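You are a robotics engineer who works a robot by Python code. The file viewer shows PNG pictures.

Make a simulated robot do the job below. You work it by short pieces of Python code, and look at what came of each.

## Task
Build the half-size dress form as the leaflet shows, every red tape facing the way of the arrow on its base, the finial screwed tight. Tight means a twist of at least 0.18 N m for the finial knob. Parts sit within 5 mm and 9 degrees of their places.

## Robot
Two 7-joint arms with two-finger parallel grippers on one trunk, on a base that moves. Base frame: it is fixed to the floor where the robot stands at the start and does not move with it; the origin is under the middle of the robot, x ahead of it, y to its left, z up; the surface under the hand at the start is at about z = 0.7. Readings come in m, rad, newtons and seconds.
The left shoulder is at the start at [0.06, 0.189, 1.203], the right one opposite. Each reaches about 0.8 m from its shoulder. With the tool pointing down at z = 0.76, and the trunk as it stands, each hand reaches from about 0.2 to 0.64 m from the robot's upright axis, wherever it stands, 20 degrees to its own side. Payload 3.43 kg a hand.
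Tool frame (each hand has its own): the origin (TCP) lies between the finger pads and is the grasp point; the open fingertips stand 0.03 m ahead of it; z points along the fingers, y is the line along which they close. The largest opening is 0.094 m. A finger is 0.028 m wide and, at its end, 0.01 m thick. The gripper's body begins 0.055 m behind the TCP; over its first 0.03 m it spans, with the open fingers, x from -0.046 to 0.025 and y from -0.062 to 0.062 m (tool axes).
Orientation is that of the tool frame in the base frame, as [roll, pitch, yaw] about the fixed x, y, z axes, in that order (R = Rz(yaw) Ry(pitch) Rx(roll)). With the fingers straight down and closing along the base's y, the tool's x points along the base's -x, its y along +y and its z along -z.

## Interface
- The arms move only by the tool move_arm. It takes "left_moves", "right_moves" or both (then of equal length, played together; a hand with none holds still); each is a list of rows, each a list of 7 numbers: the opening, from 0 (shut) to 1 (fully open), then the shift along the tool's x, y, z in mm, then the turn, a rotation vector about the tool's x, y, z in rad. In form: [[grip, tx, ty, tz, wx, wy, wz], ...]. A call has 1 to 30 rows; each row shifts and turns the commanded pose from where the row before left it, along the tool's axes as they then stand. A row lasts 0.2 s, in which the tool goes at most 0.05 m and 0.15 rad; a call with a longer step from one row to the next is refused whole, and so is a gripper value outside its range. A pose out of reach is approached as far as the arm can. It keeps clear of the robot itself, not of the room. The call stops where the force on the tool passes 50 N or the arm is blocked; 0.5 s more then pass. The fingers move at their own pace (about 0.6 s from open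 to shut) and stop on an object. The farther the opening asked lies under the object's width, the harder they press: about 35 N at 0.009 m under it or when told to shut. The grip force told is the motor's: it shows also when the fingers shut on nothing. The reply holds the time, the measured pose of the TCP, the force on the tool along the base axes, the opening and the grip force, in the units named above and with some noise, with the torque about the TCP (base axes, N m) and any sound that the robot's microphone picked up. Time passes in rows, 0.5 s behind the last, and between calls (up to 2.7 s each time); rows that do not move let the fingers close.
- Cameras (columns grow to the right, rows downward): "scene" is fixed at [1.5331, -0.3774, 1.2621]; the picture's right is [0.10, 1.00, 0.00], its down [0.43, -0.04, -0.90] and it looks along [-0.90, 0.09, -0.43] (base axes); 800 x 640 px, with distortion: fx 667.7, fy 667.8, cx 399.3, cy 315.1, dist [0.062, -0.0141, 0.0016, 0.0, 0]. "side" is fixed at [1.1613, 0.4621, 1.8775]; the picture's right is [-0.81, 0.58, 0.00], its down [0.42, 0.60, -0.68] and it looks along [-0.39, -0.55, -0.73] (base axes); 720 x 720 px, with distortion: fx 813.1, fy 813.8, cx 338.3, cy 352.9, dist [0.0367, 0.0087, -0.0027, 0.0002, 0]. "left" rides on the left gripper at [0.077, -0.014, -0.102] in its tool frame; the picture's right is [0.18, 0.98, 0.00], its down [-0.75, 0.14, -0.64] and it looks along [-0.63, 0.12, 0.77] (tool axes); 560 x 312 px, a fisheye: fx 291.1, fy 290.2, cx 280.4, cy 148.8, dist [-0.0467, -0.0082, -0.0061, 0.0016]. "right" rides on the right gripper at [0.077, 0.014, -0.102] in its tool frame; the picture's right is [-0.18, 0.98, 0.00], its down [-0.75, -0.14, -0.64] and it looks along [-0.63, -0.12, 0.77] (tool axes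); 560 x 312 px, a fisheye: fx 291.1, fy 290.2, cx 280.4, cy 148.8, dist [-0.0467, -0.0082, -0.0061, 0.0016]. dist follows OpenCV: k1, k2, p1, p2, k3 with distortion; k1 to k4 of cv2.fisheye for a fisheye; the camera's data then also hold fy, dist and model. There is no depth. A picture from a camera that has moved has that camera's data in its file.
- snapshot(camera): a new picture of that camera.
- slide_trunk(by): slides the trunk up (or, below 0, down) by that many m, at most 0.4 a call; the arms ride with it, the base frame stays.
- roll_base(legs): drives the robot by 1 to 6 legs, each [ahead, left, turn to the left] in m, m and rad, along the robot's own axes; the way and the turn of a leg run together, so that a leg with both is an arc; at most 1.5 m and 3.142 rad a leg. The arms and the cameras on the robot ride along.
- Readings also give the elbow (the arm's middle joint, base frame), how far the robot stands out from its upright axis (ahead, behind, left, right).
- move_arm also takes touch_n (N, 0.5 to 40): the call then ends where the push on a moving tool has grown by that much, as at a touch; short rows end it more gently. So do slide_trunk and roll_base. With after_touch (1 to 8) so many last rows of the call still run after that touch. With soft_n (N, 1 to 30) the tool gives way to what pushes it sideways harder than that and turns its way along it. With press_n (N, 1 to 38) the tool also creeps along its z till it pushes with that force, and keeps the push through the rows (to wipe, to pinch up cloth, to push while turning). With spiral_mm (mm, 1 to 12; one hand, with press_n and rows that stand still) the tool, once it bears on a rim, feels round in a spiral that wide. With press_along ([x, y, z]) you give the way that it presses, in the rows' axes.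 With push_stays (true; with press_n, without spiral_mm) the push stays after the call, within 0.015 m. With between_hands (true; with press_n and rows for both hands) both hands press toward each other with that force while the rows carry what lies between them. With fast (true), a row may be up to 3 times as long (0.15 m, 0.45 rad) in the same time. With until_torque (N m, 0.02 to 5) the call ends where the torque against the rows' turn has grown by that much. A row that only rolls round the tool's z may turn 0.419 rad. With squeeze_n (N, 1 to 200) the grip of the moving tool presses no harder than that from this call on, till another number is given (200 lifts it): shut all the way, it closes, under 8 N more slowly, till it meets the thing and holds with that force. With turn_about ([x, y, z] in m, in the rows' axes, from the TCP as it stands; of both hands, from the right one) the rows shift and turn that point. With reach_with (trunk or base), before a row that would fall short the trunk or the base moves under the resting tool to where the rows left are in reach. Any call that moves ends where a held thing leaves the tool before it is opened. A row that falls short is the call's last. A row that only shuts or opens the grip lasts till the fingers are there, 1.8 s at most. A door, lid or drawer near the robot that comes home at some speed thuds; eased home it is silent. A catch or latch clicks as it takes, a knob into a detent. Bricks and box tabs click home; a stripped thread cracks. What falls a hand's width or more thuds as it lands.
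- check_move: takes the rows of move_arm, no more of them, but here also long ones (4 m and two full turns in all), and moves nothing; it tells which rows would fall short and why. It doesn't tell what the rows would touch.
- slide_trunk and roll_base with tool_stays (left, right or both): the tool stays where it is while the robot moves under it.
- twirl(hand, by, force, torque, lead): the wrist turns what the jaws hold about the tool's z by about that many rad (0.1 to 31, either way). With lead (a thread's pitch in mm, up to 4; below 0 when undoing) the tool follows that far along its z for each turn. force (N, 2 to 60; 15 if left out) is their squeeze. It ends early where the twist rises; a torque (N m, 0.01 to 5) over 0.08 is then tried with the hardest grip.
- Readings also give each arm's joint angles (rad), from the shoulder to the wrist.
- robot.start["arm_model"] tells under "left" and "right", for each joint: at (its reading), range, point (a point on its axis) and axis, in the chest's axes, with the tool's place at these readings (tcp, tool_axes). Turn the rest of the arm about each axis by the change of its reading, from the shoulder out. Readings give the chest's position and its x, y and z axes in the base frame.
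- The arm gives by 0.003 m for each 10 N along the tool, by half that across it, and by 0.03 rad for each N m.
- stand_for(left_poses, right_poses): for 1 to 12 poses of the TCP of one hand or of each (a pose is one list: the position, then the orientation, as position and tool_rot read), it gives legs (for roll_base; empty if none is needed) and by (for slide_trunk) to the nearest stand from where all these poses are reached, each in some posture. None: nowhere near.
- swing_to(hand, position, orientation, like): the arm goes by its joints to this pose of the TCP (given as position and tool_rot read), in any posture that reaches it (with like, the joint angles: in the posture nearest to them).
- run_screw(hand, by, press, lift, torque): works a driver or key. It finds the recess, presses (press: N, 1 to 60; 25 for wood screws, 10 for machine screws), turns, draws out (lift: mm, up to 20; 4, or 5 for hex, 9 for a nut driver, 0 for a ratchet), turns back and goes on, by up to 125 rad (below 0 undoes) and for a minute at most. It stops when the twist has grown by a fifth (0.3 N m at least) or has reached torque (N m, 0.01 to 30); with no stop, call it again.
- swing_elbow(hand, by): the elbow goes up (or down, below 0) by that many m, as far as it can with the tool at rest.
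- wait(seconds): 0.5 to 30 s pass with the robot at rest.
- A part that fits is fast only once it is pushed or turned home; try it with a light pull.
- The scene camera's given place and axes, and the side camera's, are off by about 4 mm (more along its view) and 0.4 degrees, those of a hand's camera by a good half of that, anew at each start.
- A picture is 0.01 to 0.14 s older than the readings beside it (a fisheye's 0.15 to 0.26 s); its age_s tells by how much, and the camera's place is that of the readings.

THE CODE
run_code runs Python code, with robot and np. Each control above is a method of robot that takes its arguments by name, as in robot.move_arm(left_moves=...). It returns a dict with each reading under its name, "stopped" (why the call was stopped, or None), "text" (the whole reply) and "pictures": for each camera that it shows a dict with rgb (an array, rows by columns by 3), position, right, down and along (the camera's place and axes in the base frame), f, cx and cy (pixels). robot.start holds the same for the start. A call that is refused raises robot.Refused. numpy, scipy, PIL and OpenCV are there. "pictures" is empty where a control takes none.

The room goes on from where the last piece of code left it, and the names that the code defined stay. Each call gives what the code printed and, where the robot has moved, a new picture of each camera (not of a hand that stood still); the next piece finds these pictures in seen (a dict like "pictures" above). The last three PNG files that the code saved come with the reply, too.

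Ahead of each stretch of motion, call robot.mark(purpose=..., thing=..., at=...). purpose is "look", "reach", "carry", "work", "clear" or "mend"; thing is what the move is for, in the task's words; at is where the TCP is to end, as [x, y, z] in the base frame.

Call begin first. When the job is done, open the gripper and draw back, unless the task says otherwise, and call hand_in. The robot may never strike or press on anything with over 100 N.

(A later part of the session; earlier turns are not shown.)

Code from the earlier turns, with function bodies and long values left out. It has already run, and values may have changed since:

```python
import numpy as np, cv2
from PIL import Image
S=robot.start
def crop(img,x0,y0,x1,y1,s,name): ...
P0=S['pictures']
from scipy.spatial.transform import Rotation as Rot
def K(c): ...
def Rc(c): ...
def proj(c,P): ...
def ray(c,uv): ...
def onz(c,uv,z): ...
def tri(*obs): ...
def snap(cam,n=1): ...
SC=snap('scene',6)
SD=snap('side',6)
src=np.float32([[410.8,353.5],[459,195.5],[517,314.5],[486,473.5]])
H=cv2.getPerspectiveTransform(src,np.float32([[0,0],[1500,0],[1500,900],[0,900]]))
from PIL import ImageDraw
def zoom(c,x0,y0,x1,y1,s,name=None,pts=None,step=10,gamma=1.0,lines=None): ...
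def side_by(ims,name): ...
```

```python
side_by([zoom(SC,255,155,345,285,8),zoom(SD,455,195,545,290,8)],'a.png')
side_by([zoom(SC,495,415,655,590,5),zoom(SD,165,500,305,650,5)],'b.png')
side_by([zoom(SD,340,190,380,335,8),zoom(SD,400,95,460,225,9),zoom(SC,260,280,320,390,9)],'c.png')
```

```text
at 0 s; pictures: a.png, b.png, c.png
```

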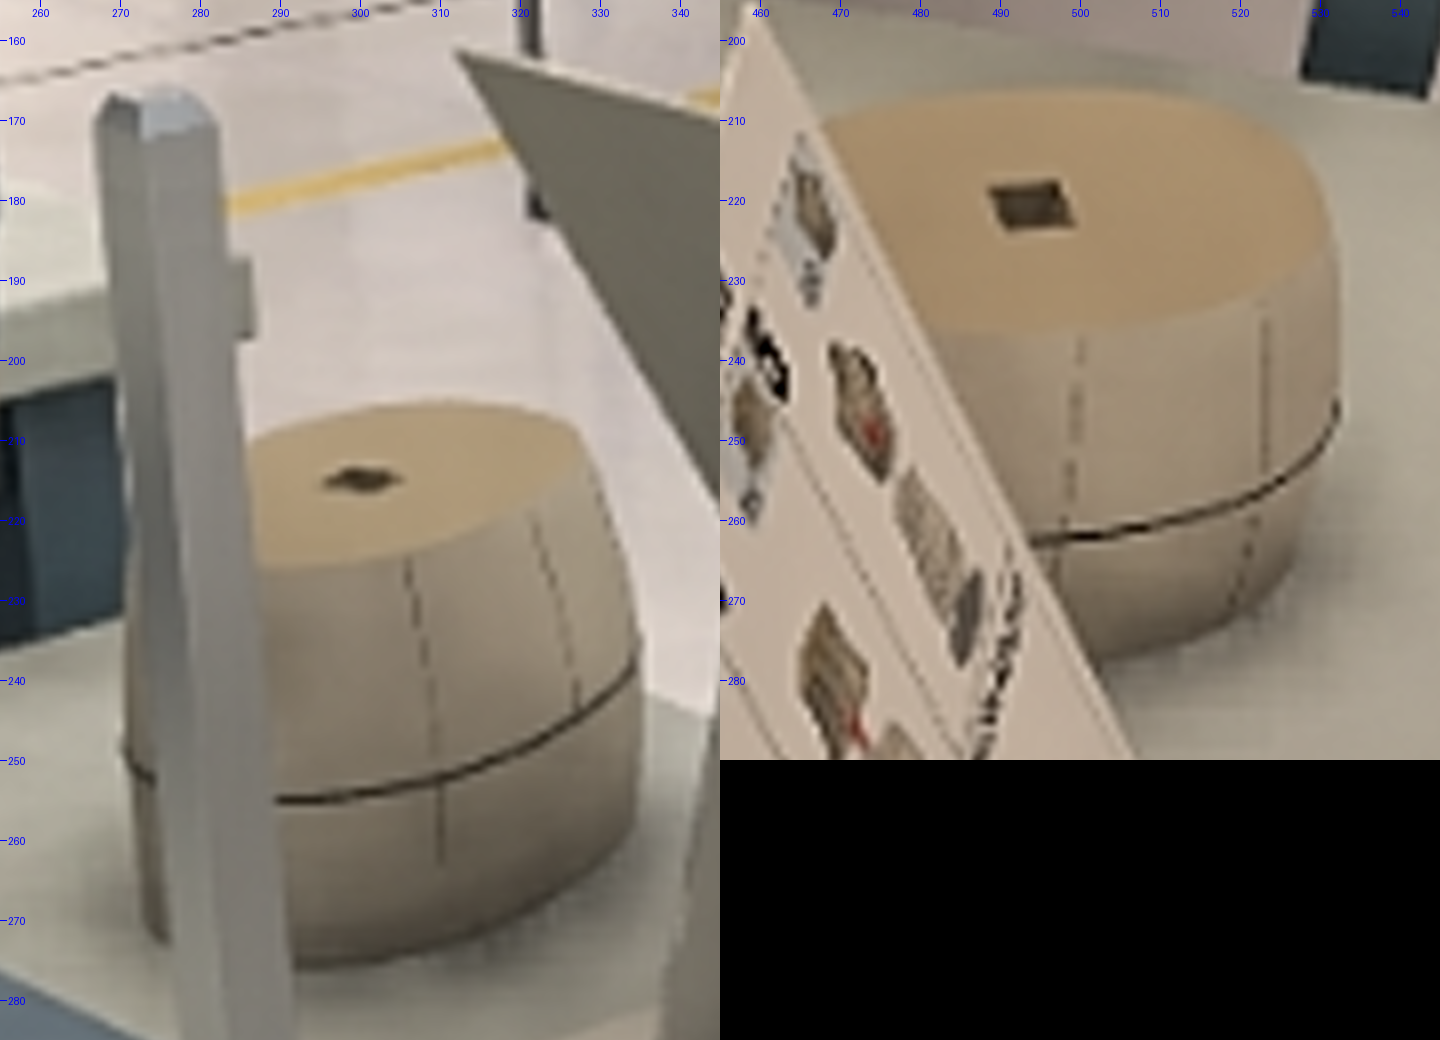

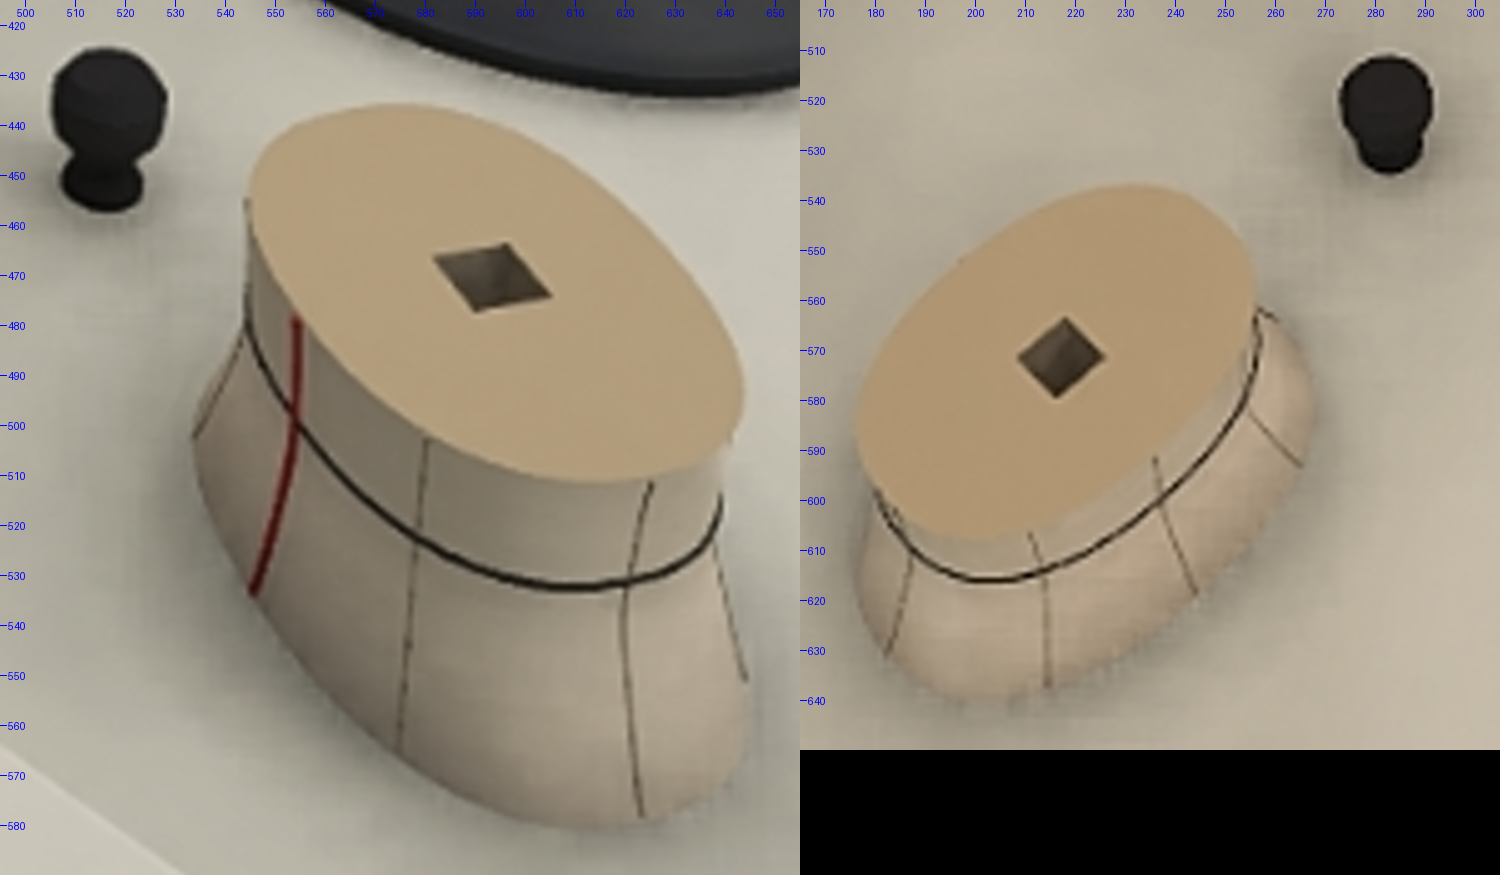

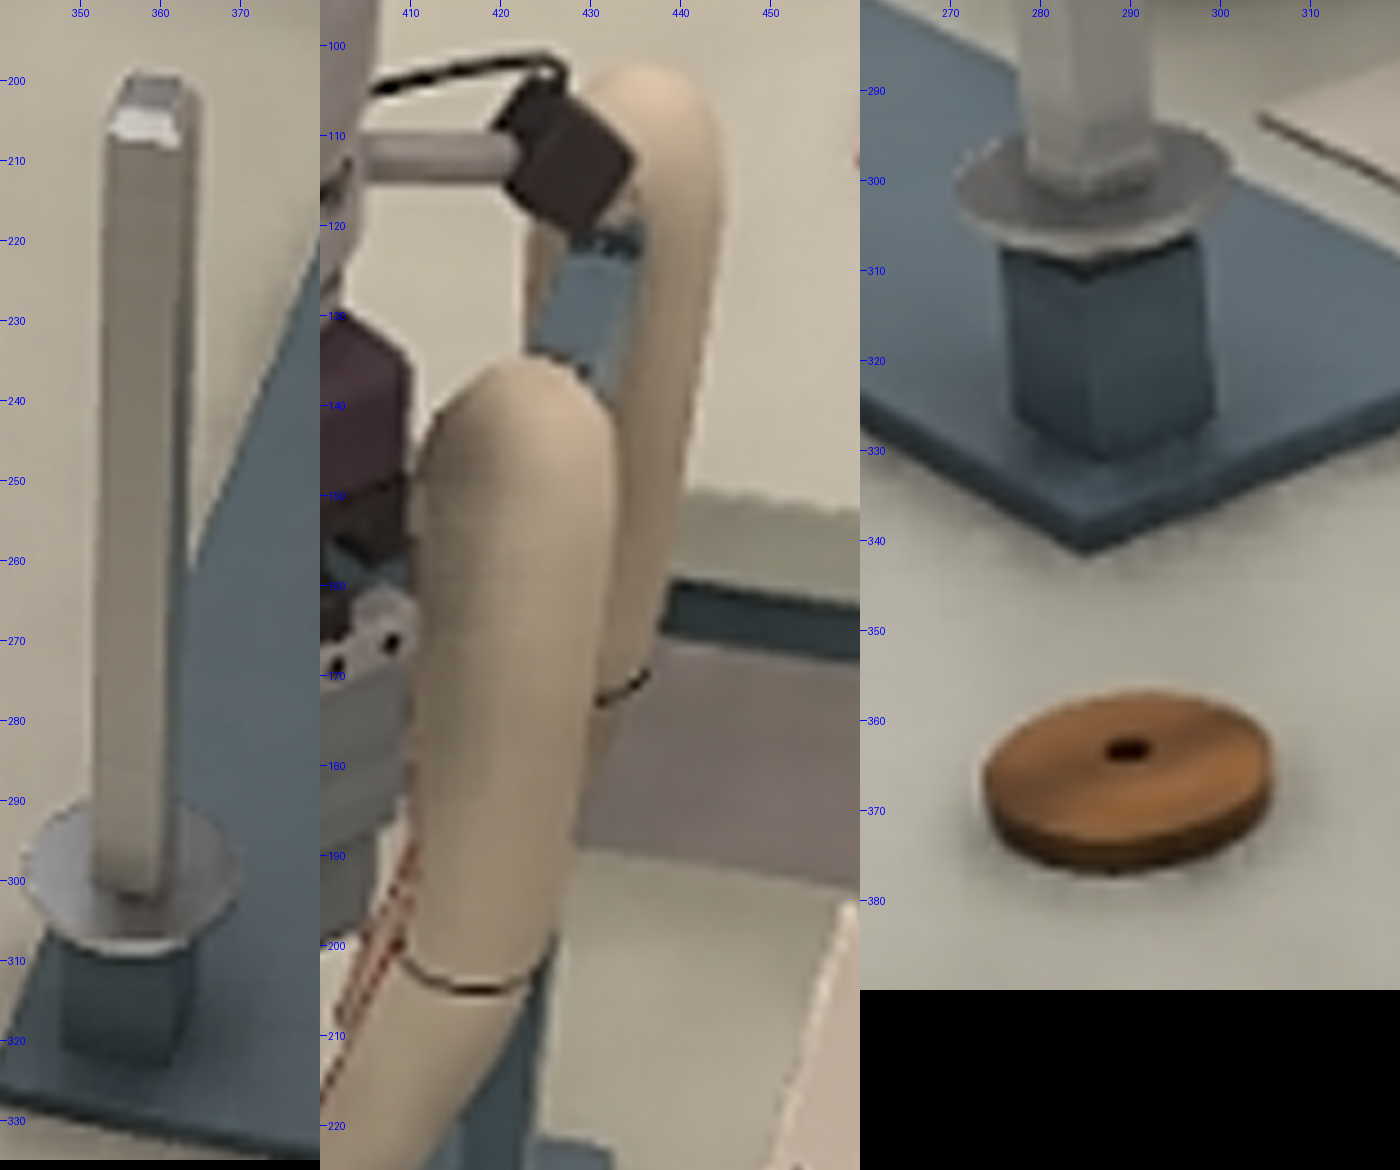

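```python
F={
'waist hole A':((581.5,466.5),(218,563.3)),
'waist hole B':((596.5,463.6),(226,571.2)),
'waist hole C':((605.4,474.2),(216,579.8)),
'waist hole D':((590.2,477.5),(208.2,571.4)),
'finial ball':((516.6,435.8),(282.2,520.2)),
'stud top':((405.2,276),(281,363.5)),
'stud base':((405.2,288.3),(281.6,371)),
'cap hole':((289.6,363.3),(303.5,348)),
'pole top':((274.5,166.6),(358.8,201.3)),
'collar':((286,299.8),(356.3,298.6)),
'hip hole':((300.2,214.8),(493.8,220.6)),
'sock hole':((600.3,369.2),(402.1,544.9)),
'sock c1':((583,368.6),(395,531.8)),
'sock c2':((603.3,376.4),(389.5,551)),
'sock c2b':((600.9,397.3),(387.6,561.6)),
'arrow tip':((623.8,370.2),(448.2,568.6)),
'arrow b':((626,380),(431.8,574.2)),
'rack c1':((285.2,338),(338.8,326)),
'rack c2':((336.8,317.5),(395.2,337)),
'rack c3':((179.5,278.3),(383,214.5)),
'chest tape top':((422,292.8),(282.3,382.8)),
'chest tape bot':((435.6,423.8),(288,467.2)),
'chest sockR':((372,369.5),(225.8,402.8)),
'arm near tip':((233,271),(394.5,239.5)),
'arm near elbow':((245,213.5),(417,202)),
'arm near top':((240,135),(423,136)),
'post bottom':((238.5,272.5),(418,239.5)),
'R finger +y tip':((250,200.5),(399,200)),
'R finger -y tip':((192,202),(367,176)),
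}
T={}
for k,(a,b) in F.items():
    p,e=tri((SC,a),(SD,b)); T[k]=p; print(k,p,e)
for n,uv in [('tbl far right',(559,211)),('tbl',(310,170)),('tbl',(42,681)),('tbl',(484,719)),('leaflet base',(379,450)),('leaflet base',(486,474)),('leaflet base',(517,314.5))]:
    print(n,onz(SD,uv,0.715))
print(onz(SC,(304,293),0.715),onz(SC,(459,367),0.715))
```

```text
waist hole A [ 0.9634 -0.1205  0.7913] [0.0021, 0.0021]
waist hole B [ 0.9603 -0.1025  0.7916] [0.0021, 0.0021]
waist hole C [ 0.9786 -0.0994  0.7915] [0.0024, 0.0024]
waist hole D [ 0.9815 -0.1175  0.791 ] [0.0019, 0.0019]
finial ball [ 0.8327 -0.1549  0.7396] [0.0022, 0.0022]
stud top [ 0.7365 -0.2914  0.9301] [0.0025, 0.0025]
stud base [ 0.7365 -0.2912  0.9127] [0.0027, 0.0027]
cap hole [ 0.5876 -0.462   0.725 ] [0.0019, 0.0019]
pole top [ 0.4534 -0.4722  1.0097] [0.002, 0.002]
collar [ 0.4545 -0.4713  0.777 ] [0.002, 0.002]
hip hole [ 0.1132 -0.4557  0.8246] [0.0027, 0.0027]
sock hole [ 0.712  -0.0001  0.7609] [0.0023, 0.0023]
sock c1 [ 0.7068 -0.0244  0.7604] [0.0021, 0.0021]
sock c2 [ 0.7338 -0.0035  0.7614] [0.003, 0.003]
sock c2b [ 0.7354 -0.0039  0.7277] [0.0021, 0.0021]
arrow tip [0.6659 0.0593 0.7287] [0.003, 0.003]
arrow b [0.6924 0.0518 0.7276] [0.0027, 0.0027]
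rack c1 [ 0.4948 -0.4741  0.7225] [0.0025, 0.0025]
rack c2 [ 0.4217 -0.3845  0.7223] [0.0024, 0.0024]
rack c3 [ 0.2045 -0.7072  0.7234] [0.002, 0.002]
chest tape top [ 0.7484 -0.2708  0.9109] [0.0023, 0.0023]
chest tape bot [ 0.7611 -0.2506  0.7148] [0.0019, 0.0019]
chest sockR [ 0.8178 -0.341   0.8406] [0.0023, 0.0023]
arm near tip [ 0.2677 -0.5868  0.7604] [0.0022, 0.0022]
arm near elbow [ 0.2423 -0.5544  0.869 ] [0.0035, 0.0035]
arm near top [ 0.2451 -0.5495  1.022 ] [0.0004, 0.0004]
post bottom [ 0.1999 -0.5868  0.7292] [0.0029, 0.0029]
R finger +y tip [ 0.3081 -0.5341  0.9138] [0.0029, 0.0029]
R finger -y tip [ 0.31   -0.6367  0.9131] [0.0039, 0.0039]
tbl far right [-0.1392 -0.4859  0.715 ]
tbl [ 0.2379 -0.9565  0.715 ]
tbl [ 1.2423 -0.1447  0.715 ]
tbl [0.7699 0.2557 0.715 ]
leaflet base [ 0.6124 -0.1866  0.715 ]
leaflet base [ 0.4937 -0.0405  0.715 ]
leaflet base [ 0.1779 -0.2934  0.715 ]
[ 0.2822 -0.4509  0.715 ] [ 0.6056 -0.1909  0.715 ]
at 0 s; pictures: none, as the robot has not moved
```

```python
def pose(r,h): return np.array(r[h+'_position'],float),Rot.from_euler('xyz',r[h+'_tool_rot']).as_matrix()
def finger_lines(p,R,gap):
    L=[]
    for s in (1,-1):
        y0,y1=s*gap/2,s*(gap/2+0.01)
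        c=np.array([[.014,y0,.03],[.014,y1,.03],[-.014,y1,.03],[-.014,y0,.03],[.014,y0,.03]])
        L.append(c@R.T+p)
        for q in c[:4]: L.append(np.array([q,q-[0,0,.03]])@R.T+p)
    return L
ims=[]
for cam in (SC,SD):
    for h in ('right','left'):
        p,R=pose(S,h); L=[proj(cam,l) for l in finger_lines(p,R,0.094)]
        u,v=proj(cam,p)[0]; w=55 if (h=='left') else 45
        ims.append(zoom(cam,int(u-w),int(v-w*0.8),int(u+w),int(v+w*0.8),700/(2*w),lines=L))
side_by(ims[:2],'a.png'); side_by(ims[2:],'b.png')
LH=snap('left',4); RH=snap('right',4)
ims=[]
for cam,h in ((LH,'left'),(RH,'right')):
    p,R=pose(S,h); L=[proj(cam,l) for l in finger_lines(p,R,0.094)]
    ims.append(zoom(cam,0,0,560,312,2.5,lines=L,step=20))
o=Image.new('RGB',(1400,1560)); o.paste(ims[0],(0,0)); o.paste(ims[1],(0,780)); o.save('c.png')
```

```text
at 0 s; pictures: a.png, b.png, c.png
```

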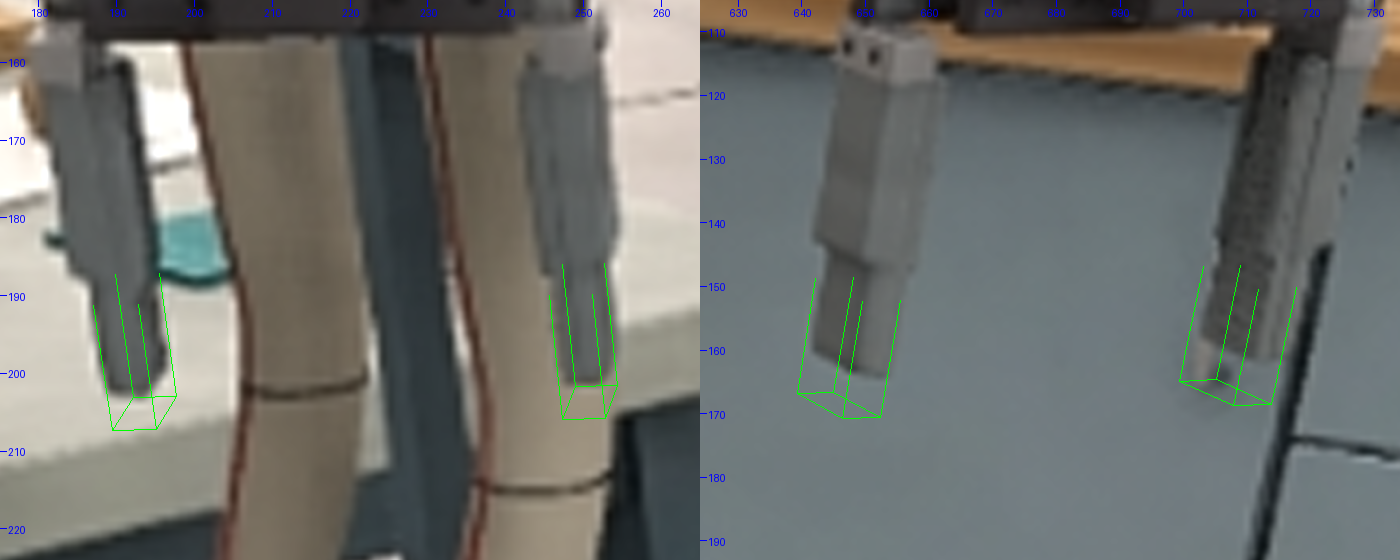

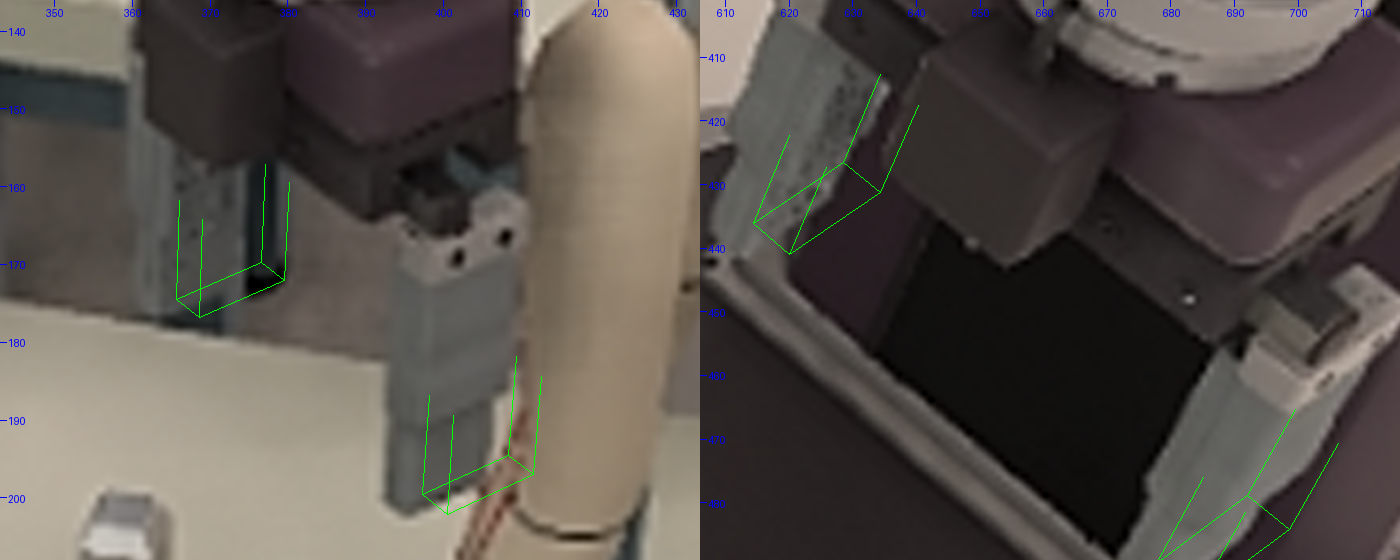

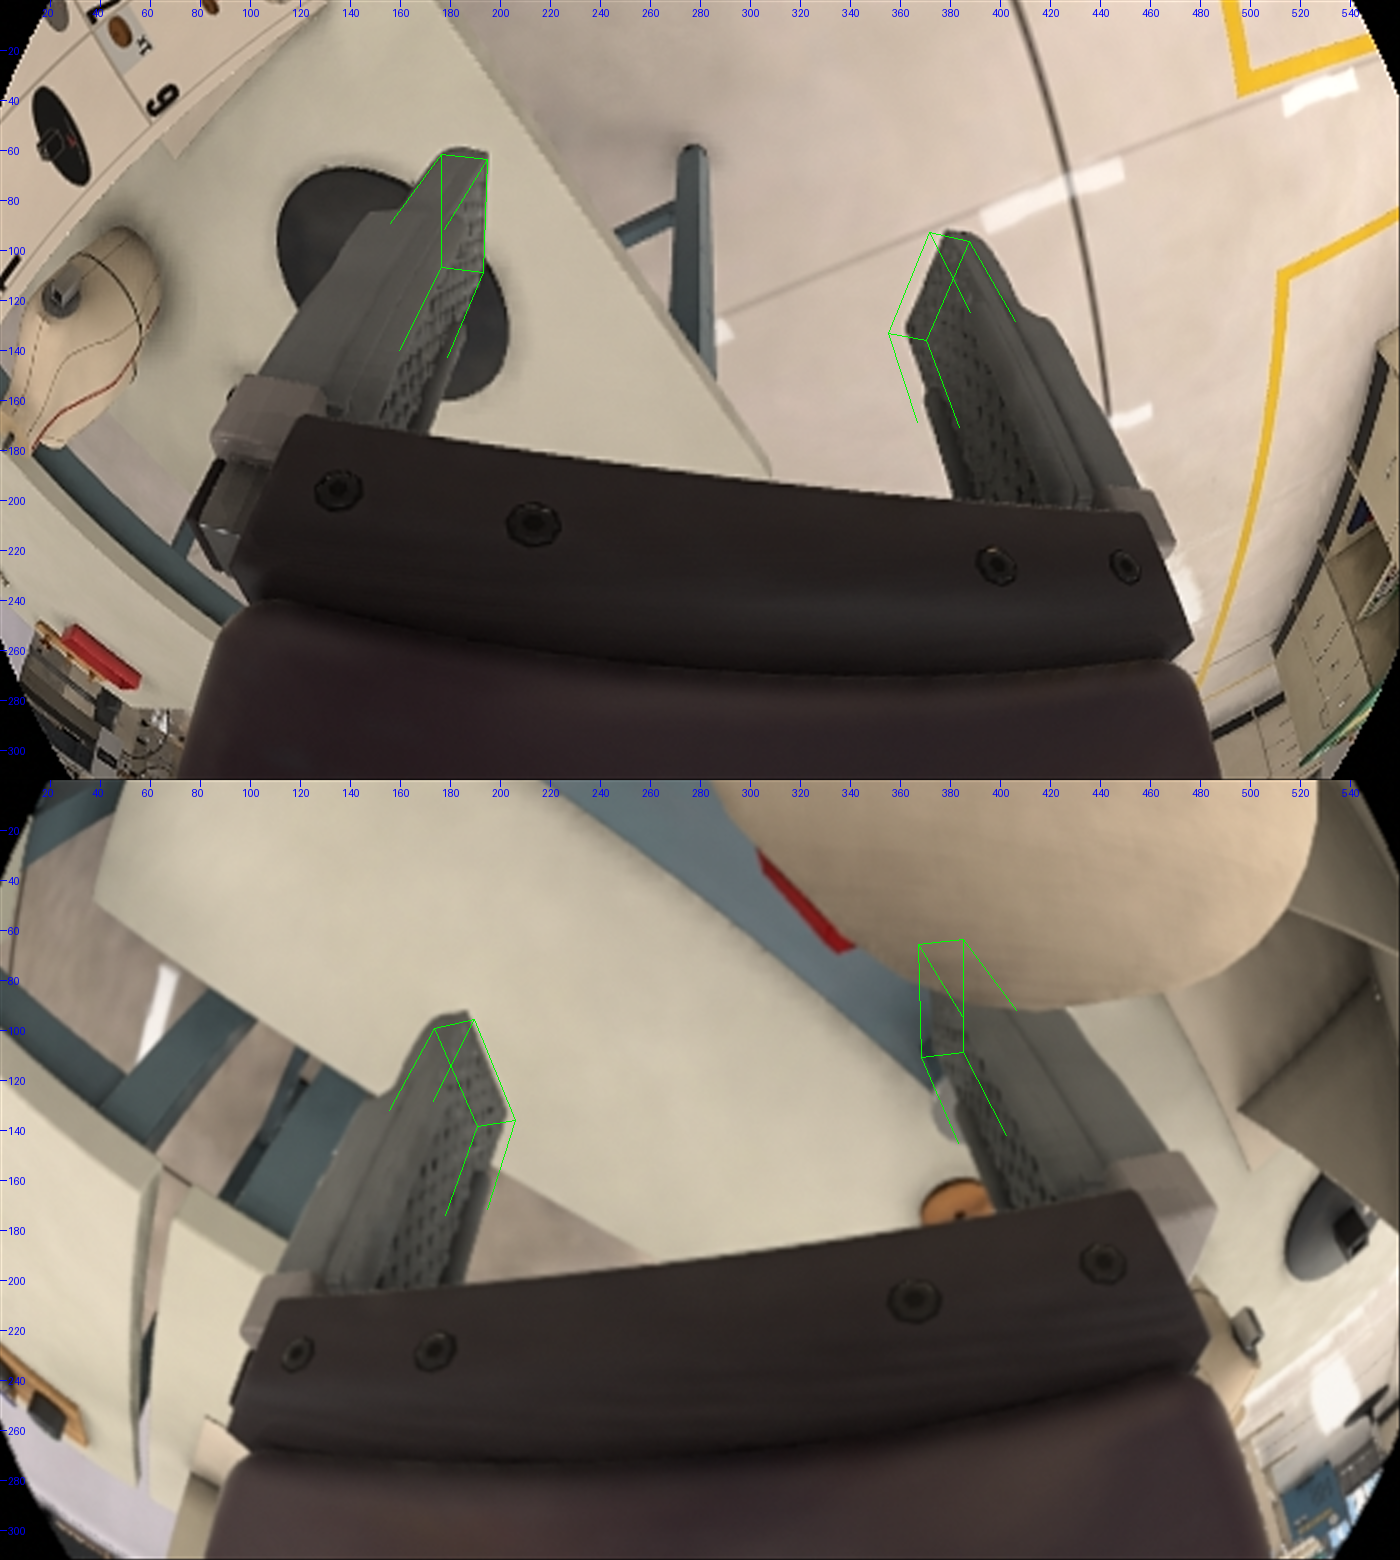

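```python
p,R=pose(S,'left'); L=[proj(SD,l) for l in finger_lines(p,R,0.094)]
zoom(SD,595,380,720,510,8,'a.png',lines=L,gamma=0.7)
side_by([zoom(LH,0,0,130,200,5.5),zoom(RH,440,120,560,280,5.5,gamma=.7)],'b.png')
side_by([zoom(LH,140,40,220,150,8),zoom(LH,340,70,430,180,8)],'c.png')
```

```text
at 0 s; pictures: a.png, b.png, c.png
```

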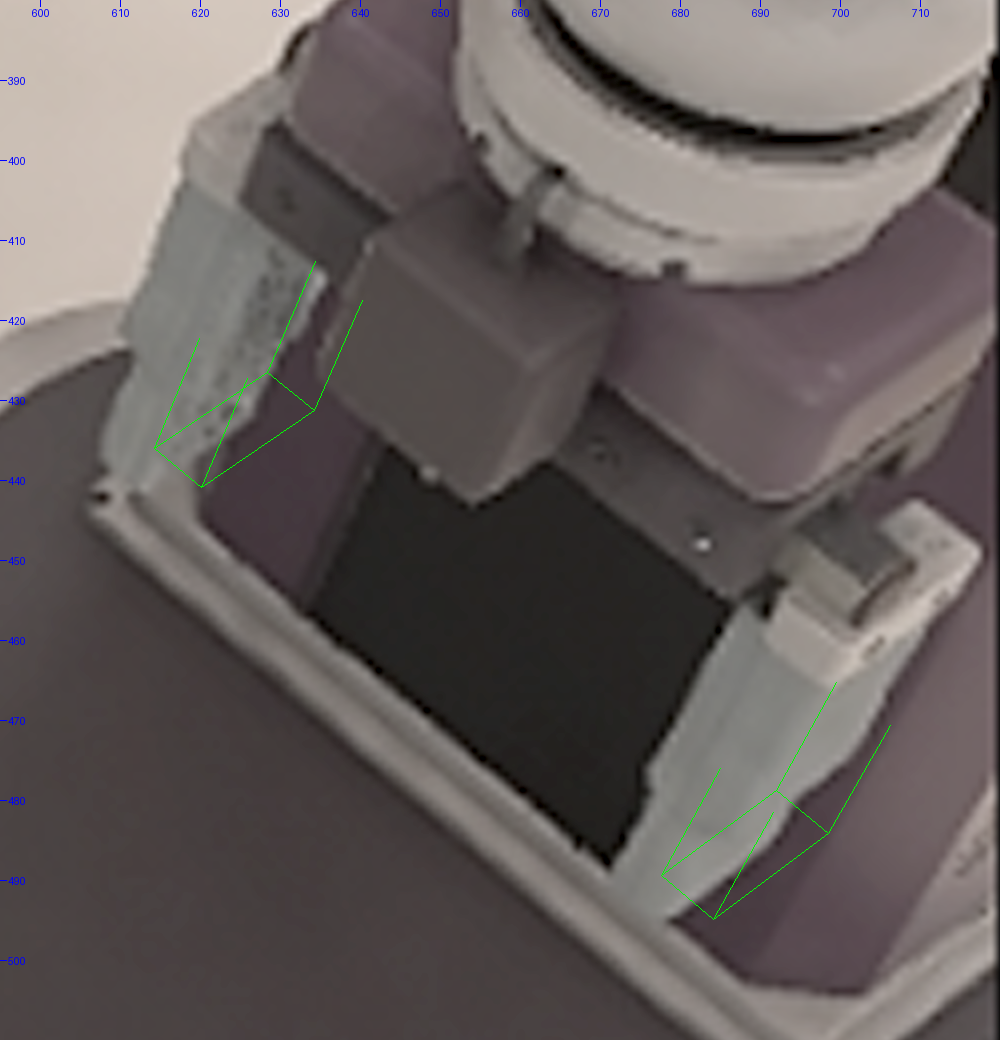

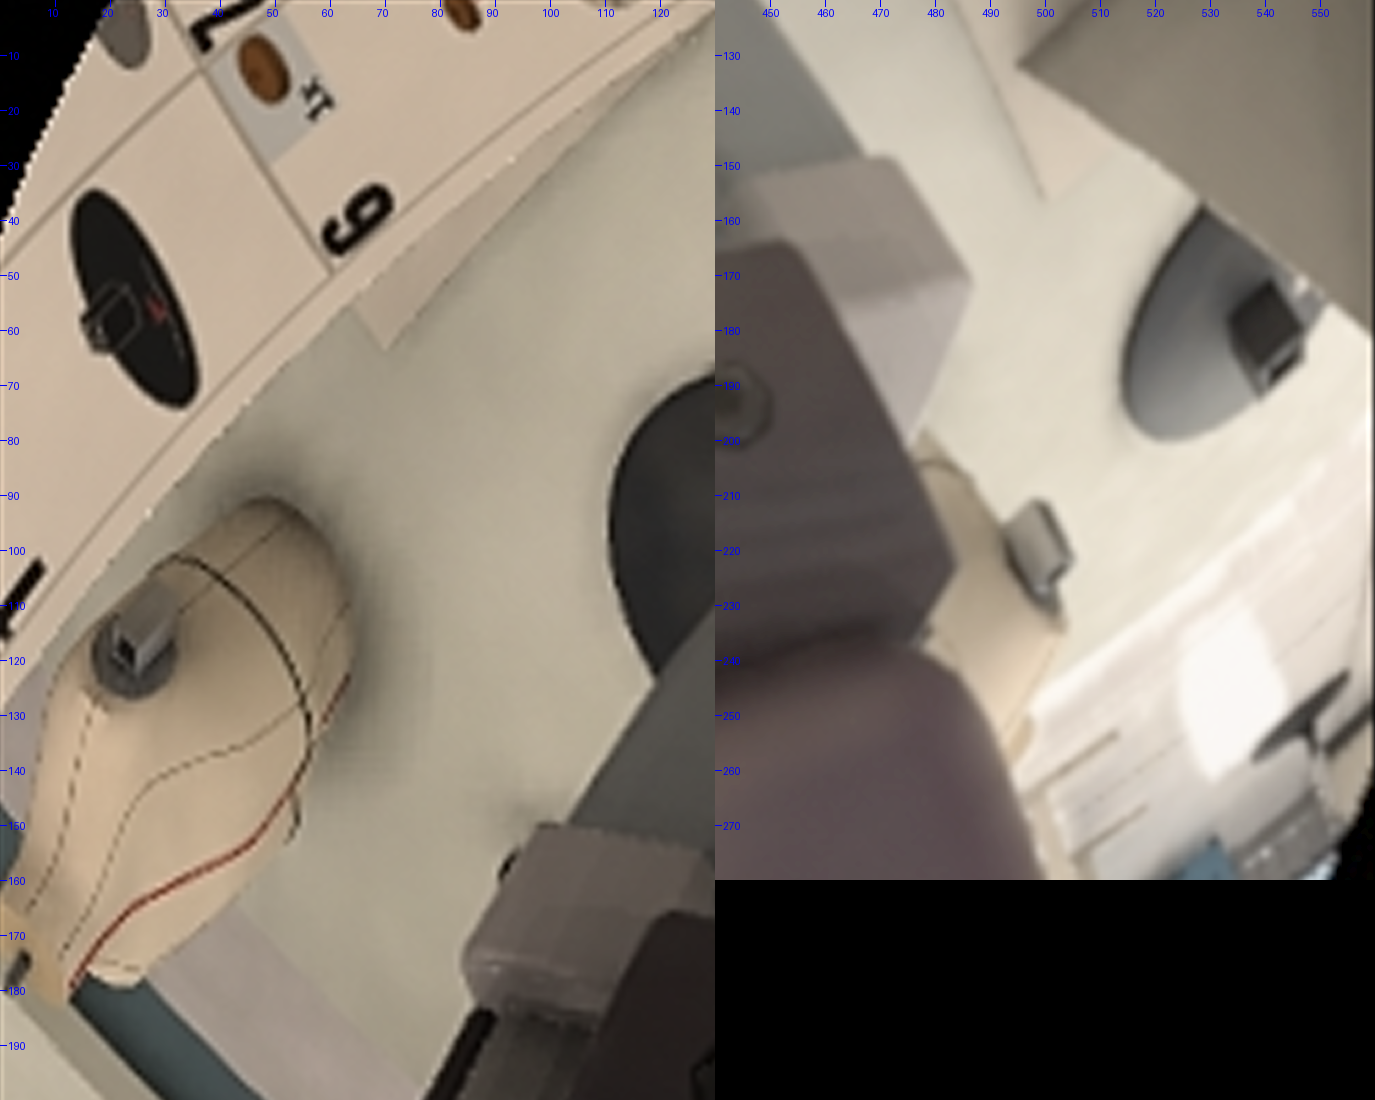

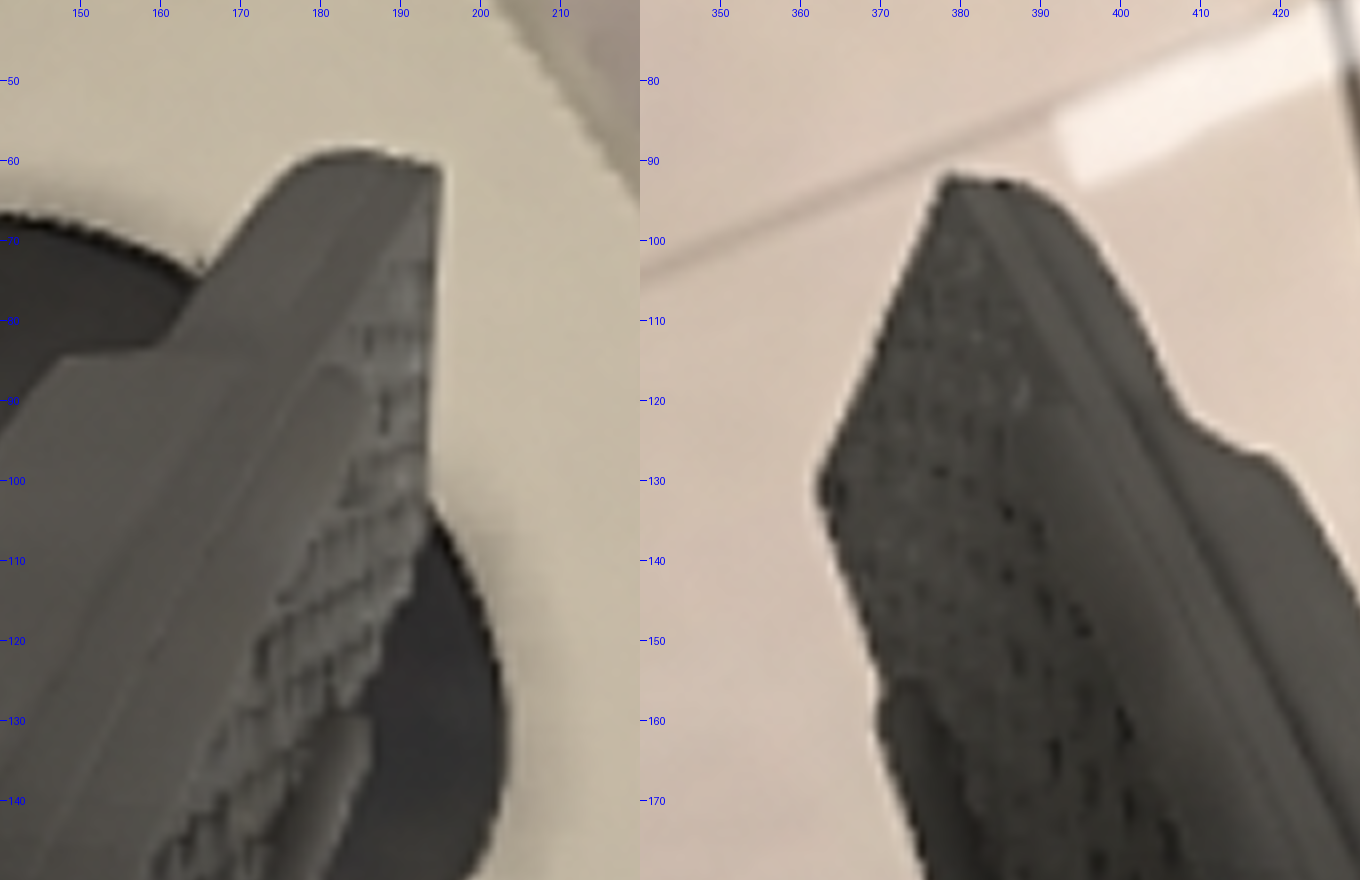

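```python
from scipy.optimize import least_squares
CORR={k:np.zeros(6) for k in ('scene','side','left','right')}
for c,n in ((SC,'scene'),(SD,'side'),(LH,'left'),(RH,'right')): c['name']=n
def fix(c,corr=None):
    q=(CORR if corr is None else corr)[c['name']]; base=c.get('raw',c)
    R0=Rc(base); U,_,Vt=np.linalg.svd(R0); R0=U@Vt
    R1=Rot.from_rotvec(q[3:]).as_matrix()@R0
    d=dict(c); d['raw']={k:base[k] for k in ('position','right','down','along')}
    d['position']=np.array(base['position'])+q[:3]@R0; d['right'],d['down'],d['along']=R1
    return d
OBS=[]   # (cam,key,uv,sig)
KN=[]    # (cam,worldpoint,uv,sig)
for k,(a,b) in F.items():
    if k.startswith('arm') or k.startswith('R fin') or k in('post bottom',): continue
    s=0.35 if (k.startswith('waist') or 'hole' in k or 'tape' in k) else 0.7
    OBS+= [(SC,k,a,s),(SD,k,b,s)]
OBS+=[(SC,'lf TR',(312,161.3),.7),(SD,'lf TR',(459,195),.7),(SC,'lf TL',(484.5,205.5),1),(SD,'lf TL',(410.8,353.5),1),
 (SC,'lf foot',(459.5,367.3),.7),(SD,'lf foot',(379,450),.7),(LH,'lf foot',(70,63.5),.7),(RH,'lf foot',(500,156.5),1),
 (LH,'chest tape top',(12.8,180),1),(LH,'chest tape bot',(63.3,122.5),1.2),(LH,'stud top',(2,178.3),1),
 (LH,'chest sockL',(22.8,118.2),.7),(SD,'chest sockL',(341.3,396.6),.5),(RH,'cap hole',(383.5,174.5),1.2),(RH,'sock hole',(543.2,187.3),1.2)]
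def tp(r,h,v): p,R=pose(r,h); return p+R@np.array(v)
pl=lambda v:tp(S,'left',v); pr=lambda v:tp(S,'right',v)
def shifted(cam,P,d): return proj(cam,P)[0]+np.array(d)
for P,d in ((pr([0,-.052,.03]),(-0.3,-4.2)),(pr([0,.052,.03]),(0.4,-4.0)),(pl([0,-.052,.03]),(1.6,-6.0)),(pl([0,.052,.03]),(2.0,-6.0))):
    KN.append((SC,P,shifted(SC,P,d),0.7))
for P,d in ((pr([0,-.052,.03]),(-4.6,0.2)),(pr([0,.052,.03]),(-4.6,0.7)),(pl([0,-.052,.03]),(-6.0,1.0)),(pl([0,.052,.03]),(-6.0,1.2))):
    KN.append((SD,P,shifted(SD,P,d),0.8))
b=0.0485
KN+=[(LH,pl([.014,-b,.03]),(195.2,61),1.5),(LH,pl([-.014,-b,.03]),(193.3,105.5),2),(LH,pl([.014,b,.03]),(378,91.7),1.5),(LH,pl([-.014,b,.03]),(362.3,131),1.5)]
KN+=[(RH,pr([.014,-b,.03]),(186.5,92.5),1.5),(RH,pr([-.014,-b,.03]),(202.5,132.5),1.5),(RH,pr([-.014,b,.03]),(373,107),2.5)]
def bundle(verbose=True,extra=None):
    global PT
    keys=sorted({o[1] for o in OBS}); names=list(CORR)
    x0=[CORR[n] for n in names]
    for k in keys: x0.append(tri(*[(fix(o[0]),o[2]) for o in OBS if o[1]==k])[0])
    x0=np.concatenate(x0)
    cams={id(o[0]):o[0] for o in OBS+KN}
    def res(x):
        co={n:x[6*i:6*i+6] for i,n in enumerate(names)}; P=dict(zip(keys,x[24:].reshape(-1,3)))
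        fc={i:fix(c,co) for i,c in cams.items()}
        r=[(proj(fc[id(c)],P[k])[0]-uv)/s for c,k,uv,s in OBS]+[(proj(fc[id(c)],Pw)[0]-uv)/s for c,Pw,uv,s in KN]
        for n in names:
            sg=np.array([.003,.003,.006,.005,.005,.005]) if n in('scene','side') else np.array([.0017,.0017,.003,.003,.003,.003])
            r.append(co[n]/sg)
        if extra: r.append(np.array(extra(P)))
        return np.concatenate(r)
    o=least_squares(res,x0,loss='soft_l1',f_scale=2,x_scale=0.003)
    for i,n in enumerate(names): CORR[n]=o.x[6*i:6*i+6]
    PT=dict(zip(keys,o.x[24:].reshape(-1,3)))
    if verbose:
        r=o.fun
        for n in names: print(n,CORR[n])
        for i,ob in enumerate(OBS+KN):
            if np.abs(r[2*i:2*i+2]).max()>1.8: print('  big',ob[0]['name'],ob[1],r[2*i:2*i+2]*ob[3])
        print('rms',np.sqrt(np.mean(r**2)))
def extra(P):
    e=[(P['rack c1'][2]-P['rack c2'][2])/.001,(P['rack c1'][2]-P['rack c3'][2])/.001,(P['chest tape bot'][2]-P['lf foot'][2])/.002,(P['lf TL'][2]-P['lf TR'][2])/.001]
    return e
bundle(extra=extra)
for k,v in PT.items(): print(k,v)
```

```text
scene [-0.0018  0.0045  0.0045  0.0026  0.0002 -0.0031]
side [ 0.0018 -0.0011  0.0004 -0.0001 -0.0049  0.001 ]
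left [-0.002   0.0008  0.0018  0.0023 -0.0025  0.0015]
right [ 0.0001  0.0017  0.0017  0.0017  0.0004 -0.0008]
rms 0.3852288730159909
arrow b [0.6811 0.0526 0.7137]
arrow tip [0.6542 0.0603 0.7146]
cap hole [ 0.5731 -0.4666  0.7112]
chest sockL [ 0.6428 -0.2437  0.8287]
chest sockR [ 0.8074 -0.344   0.8293]
chest tape bot [ 0.7497 -0.2528  0.7011]
chest tape top [ 0.7378 -0.2728  0.9005]
collar [ 0.4387 -0.4757  0.764 ]
finial ball [ 0.8228 -0.1562  0.7266]
hip hole [ 0.0927 -0.4597  0.8118]
lf TL [ 0.5734 -0.1589  0.9651]
lf TR [ 0.2463 -0.4215  0.9646]
lf foot [ 0.5973 -0.1909  0.7014]
pole top [ 0.4392 -0.4757  1.0004]
rack c1 [ 0.4792 -0.4787  0.7087]
rack c2 [ 0.4055 -0.388   0.7086]
rack c3 [ 0.1835 -0.715   0.7087]
sock c1 [ 0.6957 -0.0243  0.7472]
sock c2 [ 0.723  -0.0033  0.7482]
sock c2b [ 0.7245 -0.0037  0.7141]
sock hole [0.701  0.0002 0.7477]
stud base [ 0.7257 -0.2935  0.9023]
stud top [ 0.7248 -0.2937  0.9191]
waist hole A [ 0.9554 -0.1216  0.7794]
waist hole B [ 0.9522 -0.1035  0.7797]
waist hole C [ 0.9707 -0.1004  0.7796]
waist hole D [ 0.9737 -0.1185  0.7791]
at 0 s; pictures: none, as the robot has not moved
```

```python
def ortho(c,cen,z,half,px=600,name=None,gamma=1,ang=0,lines=None,grid=0.01):
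    c=fix(c) if 'raw' not in c else c
    g=(np.arange(px)-px/2+.5)/px*2*half; X,Y=np.meshgrid(g,-g)
    ca,sa=np.cos(ang),np.sin(ang)
    P=np.c_[cen[0]+(ca*X-sa*Y).ravel(),cen[1]+(sa*X+ca*Y).ravel(),np.full(px*px,z)]
    uv=proj(c,P).astype(np.float32)
    a=cv2.remap(c['rgb'],uv[:,0].reshape(px,px),uv[:,1].reshape(px,px),cv2.INTER_CUBIC)
    if gamma!=1: a=(255*(a/255.)**gamma).astype(np.uint8)
    im=Image.fromarray(a); d=ImageDraw.Draw(im); k=px/2/half
    for i in range(-int(half/grid),int(half/grid)+1):
        q=px/2+i*grid*k; d.line([(q,0),(q,6)],fill=(0,0,255)); d.line([(0,q),(6,q)],fill=(0,0,255))
        if i%2==0: d.text((q-6,7),'%d'%round(i*grid*1000),fill=(0,0,255)); d.text((8,q-5),'%d'%round(-i*grid*1000),fill=(0,0,255))
    d.line([(px/2-5,px/2),(px/2+5,px/2)],fill=(0,255,0)); d.line([(px/2,px/2-5),(px/2,px/2+5)],fill=(0,255,0))
    if lines:
        for L in lines:
            L=np.array(L)[:,:2]-np.array(cen[:2]); d.line([(px/2+(ca*x+sa*y)*k,px/2-(-sa*x+ca*y)*k) for x,y in L],fill=(0,255,0))
    if name: im.save(name)
    return im
def fit_ell(P,cen=None):
    P=np.array(P)[:,:2]; c0=P.mean(0) if cen is None else np.array(cen[:2]); best=None
    for a0 in (0,.8,1.6,2.4):
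        def r(x):
            c=x[3:5] if cen is None else c0; d=P-c; u=d@[np.cos(x[2]),np.sin(x[2])]; v=d@[-np.sin(x[2]),np.cos(x[2])]
            q=np.sqrt((u/x[0])**2+(v/x[1])**2); return (q-1)*np.hypot(u,v)/q
        o=least_squares(r,[.07,.05,a0,*c0])
        if best is None or o.cost<best.cost-1e-12: best=o
    x=best.x.copy()
    if x[0]<x[1]: x[0],x[1],x[2]=x[1],x[0],x[2]+np.pi/2
    return dict(a=x[0],b=x[1],deg=np.degrees(x[2])%180,c=x[3:5],rms=np.sqrt(np.mean(best.fun**2)))
def tan_edge(c,box):
    x0,y0,x1,y1=box; a=c['rgb'][y0:y1,x0:x1].astype(np.float32); a=cv2.resize(a,None,fx=4,fy=4,interpolation=cv2.INTER_CUBIC)
    s=(a[...,0]-a[...,2])/(a[...,0]+1); m=((s>0.27)&(a[...,0]>120)&(a[...,1]>100)).astype(np.uint8)
    cs,_=cv2.findContours(m,cv2.RETR_EXTERNAL,cv2.CHAIN_APPROX_NONE); cn=max(cs,key=cv2.contourArea)[:,0,:]
    return (cn+.5)/4-.5+[x0,y0]
sc,sd=fix(SC),fix(SD)
for c,box in ((sc,(535,428,655,520)),(sd,(168,528,265,615))):
    e=tan_edge(c,box); print('waist',fit_ell(onz(c,e,0.7794)))
e=tan_edge(sd,(462,200,540,245)); e=e[(e[:,0]-467)>(e[:,1]-210)*0.53+3]; print('hips',fit_ell(onz(sd,e,0.8118)),fit_ell(onz(sd,e,0.8118),PT['hip hole']))
e2=tan_edge(sc,(280,200,335,232)); e2=e2[e2[:,0]>289]; print('hips',fit_ell(onz(sc,e2,0.8118),PT['hip hole']))
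side_by([ortho(SD,PT['hip hole'],0.8118,0.11,700),ortho(SC,PT['hip hole'],0.8118,0.11,700)],'a.png')
side_by([ortho(SD,[.963,-.111],0.7794,0.11,700),ortho(SD,PT['sock hole'],0.714,0.13,700,gamma=.6)],'b.png')
side_by([ortho(SD,[.3,-.3],0.70,1.1,1000,grid=.1)],'c.png')
```

```text
waist {'a': np.float64(0.06313134216685529), 'b': np.float64(0.0445885375072051), 'deg': np.float64(10.108544585547227), 'c': array([ 0.9636, -0.1131]), 'rms': np.float64(0.0008790510115291433)}
waist {'a': np.float64(0.06483562484258806), 'b': np.float64(0.04641113122534358), 'deg': np.float64(9.914759180574876), 'c': array([ 0.9633, -0.1107]), 'rms': np.float64(0.001981582115452423)}
hips {'a': np.float64(0.09389556725850359), 'b': np.float64(0.054998954394077065), 'deg': np.float64(158.3224488186944), 'c': array([ 0.1077, -0.4603]), 'rms': np.float64(0.003344272304940337)} {'a': np.float64(0.07759112514641915), 'b': np.float64(0.055778595903023774), 'deg': np.float64(152.46545327270223), 'c': array([ 0.0927, -0.4597]), 'rms': np.float64(0.006023776401839564)}
hips {'a': np.float64(0.07153668922655267), 'b': np.float64(0.049573370854814953), 'deg': np.float64(151.555512409835), 'c': array([ 0.0927, -0.4597]), 'rms': np.float64(0.004067616654414662)}
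at 0 s; pictures: a.png, b.png, c.png
```

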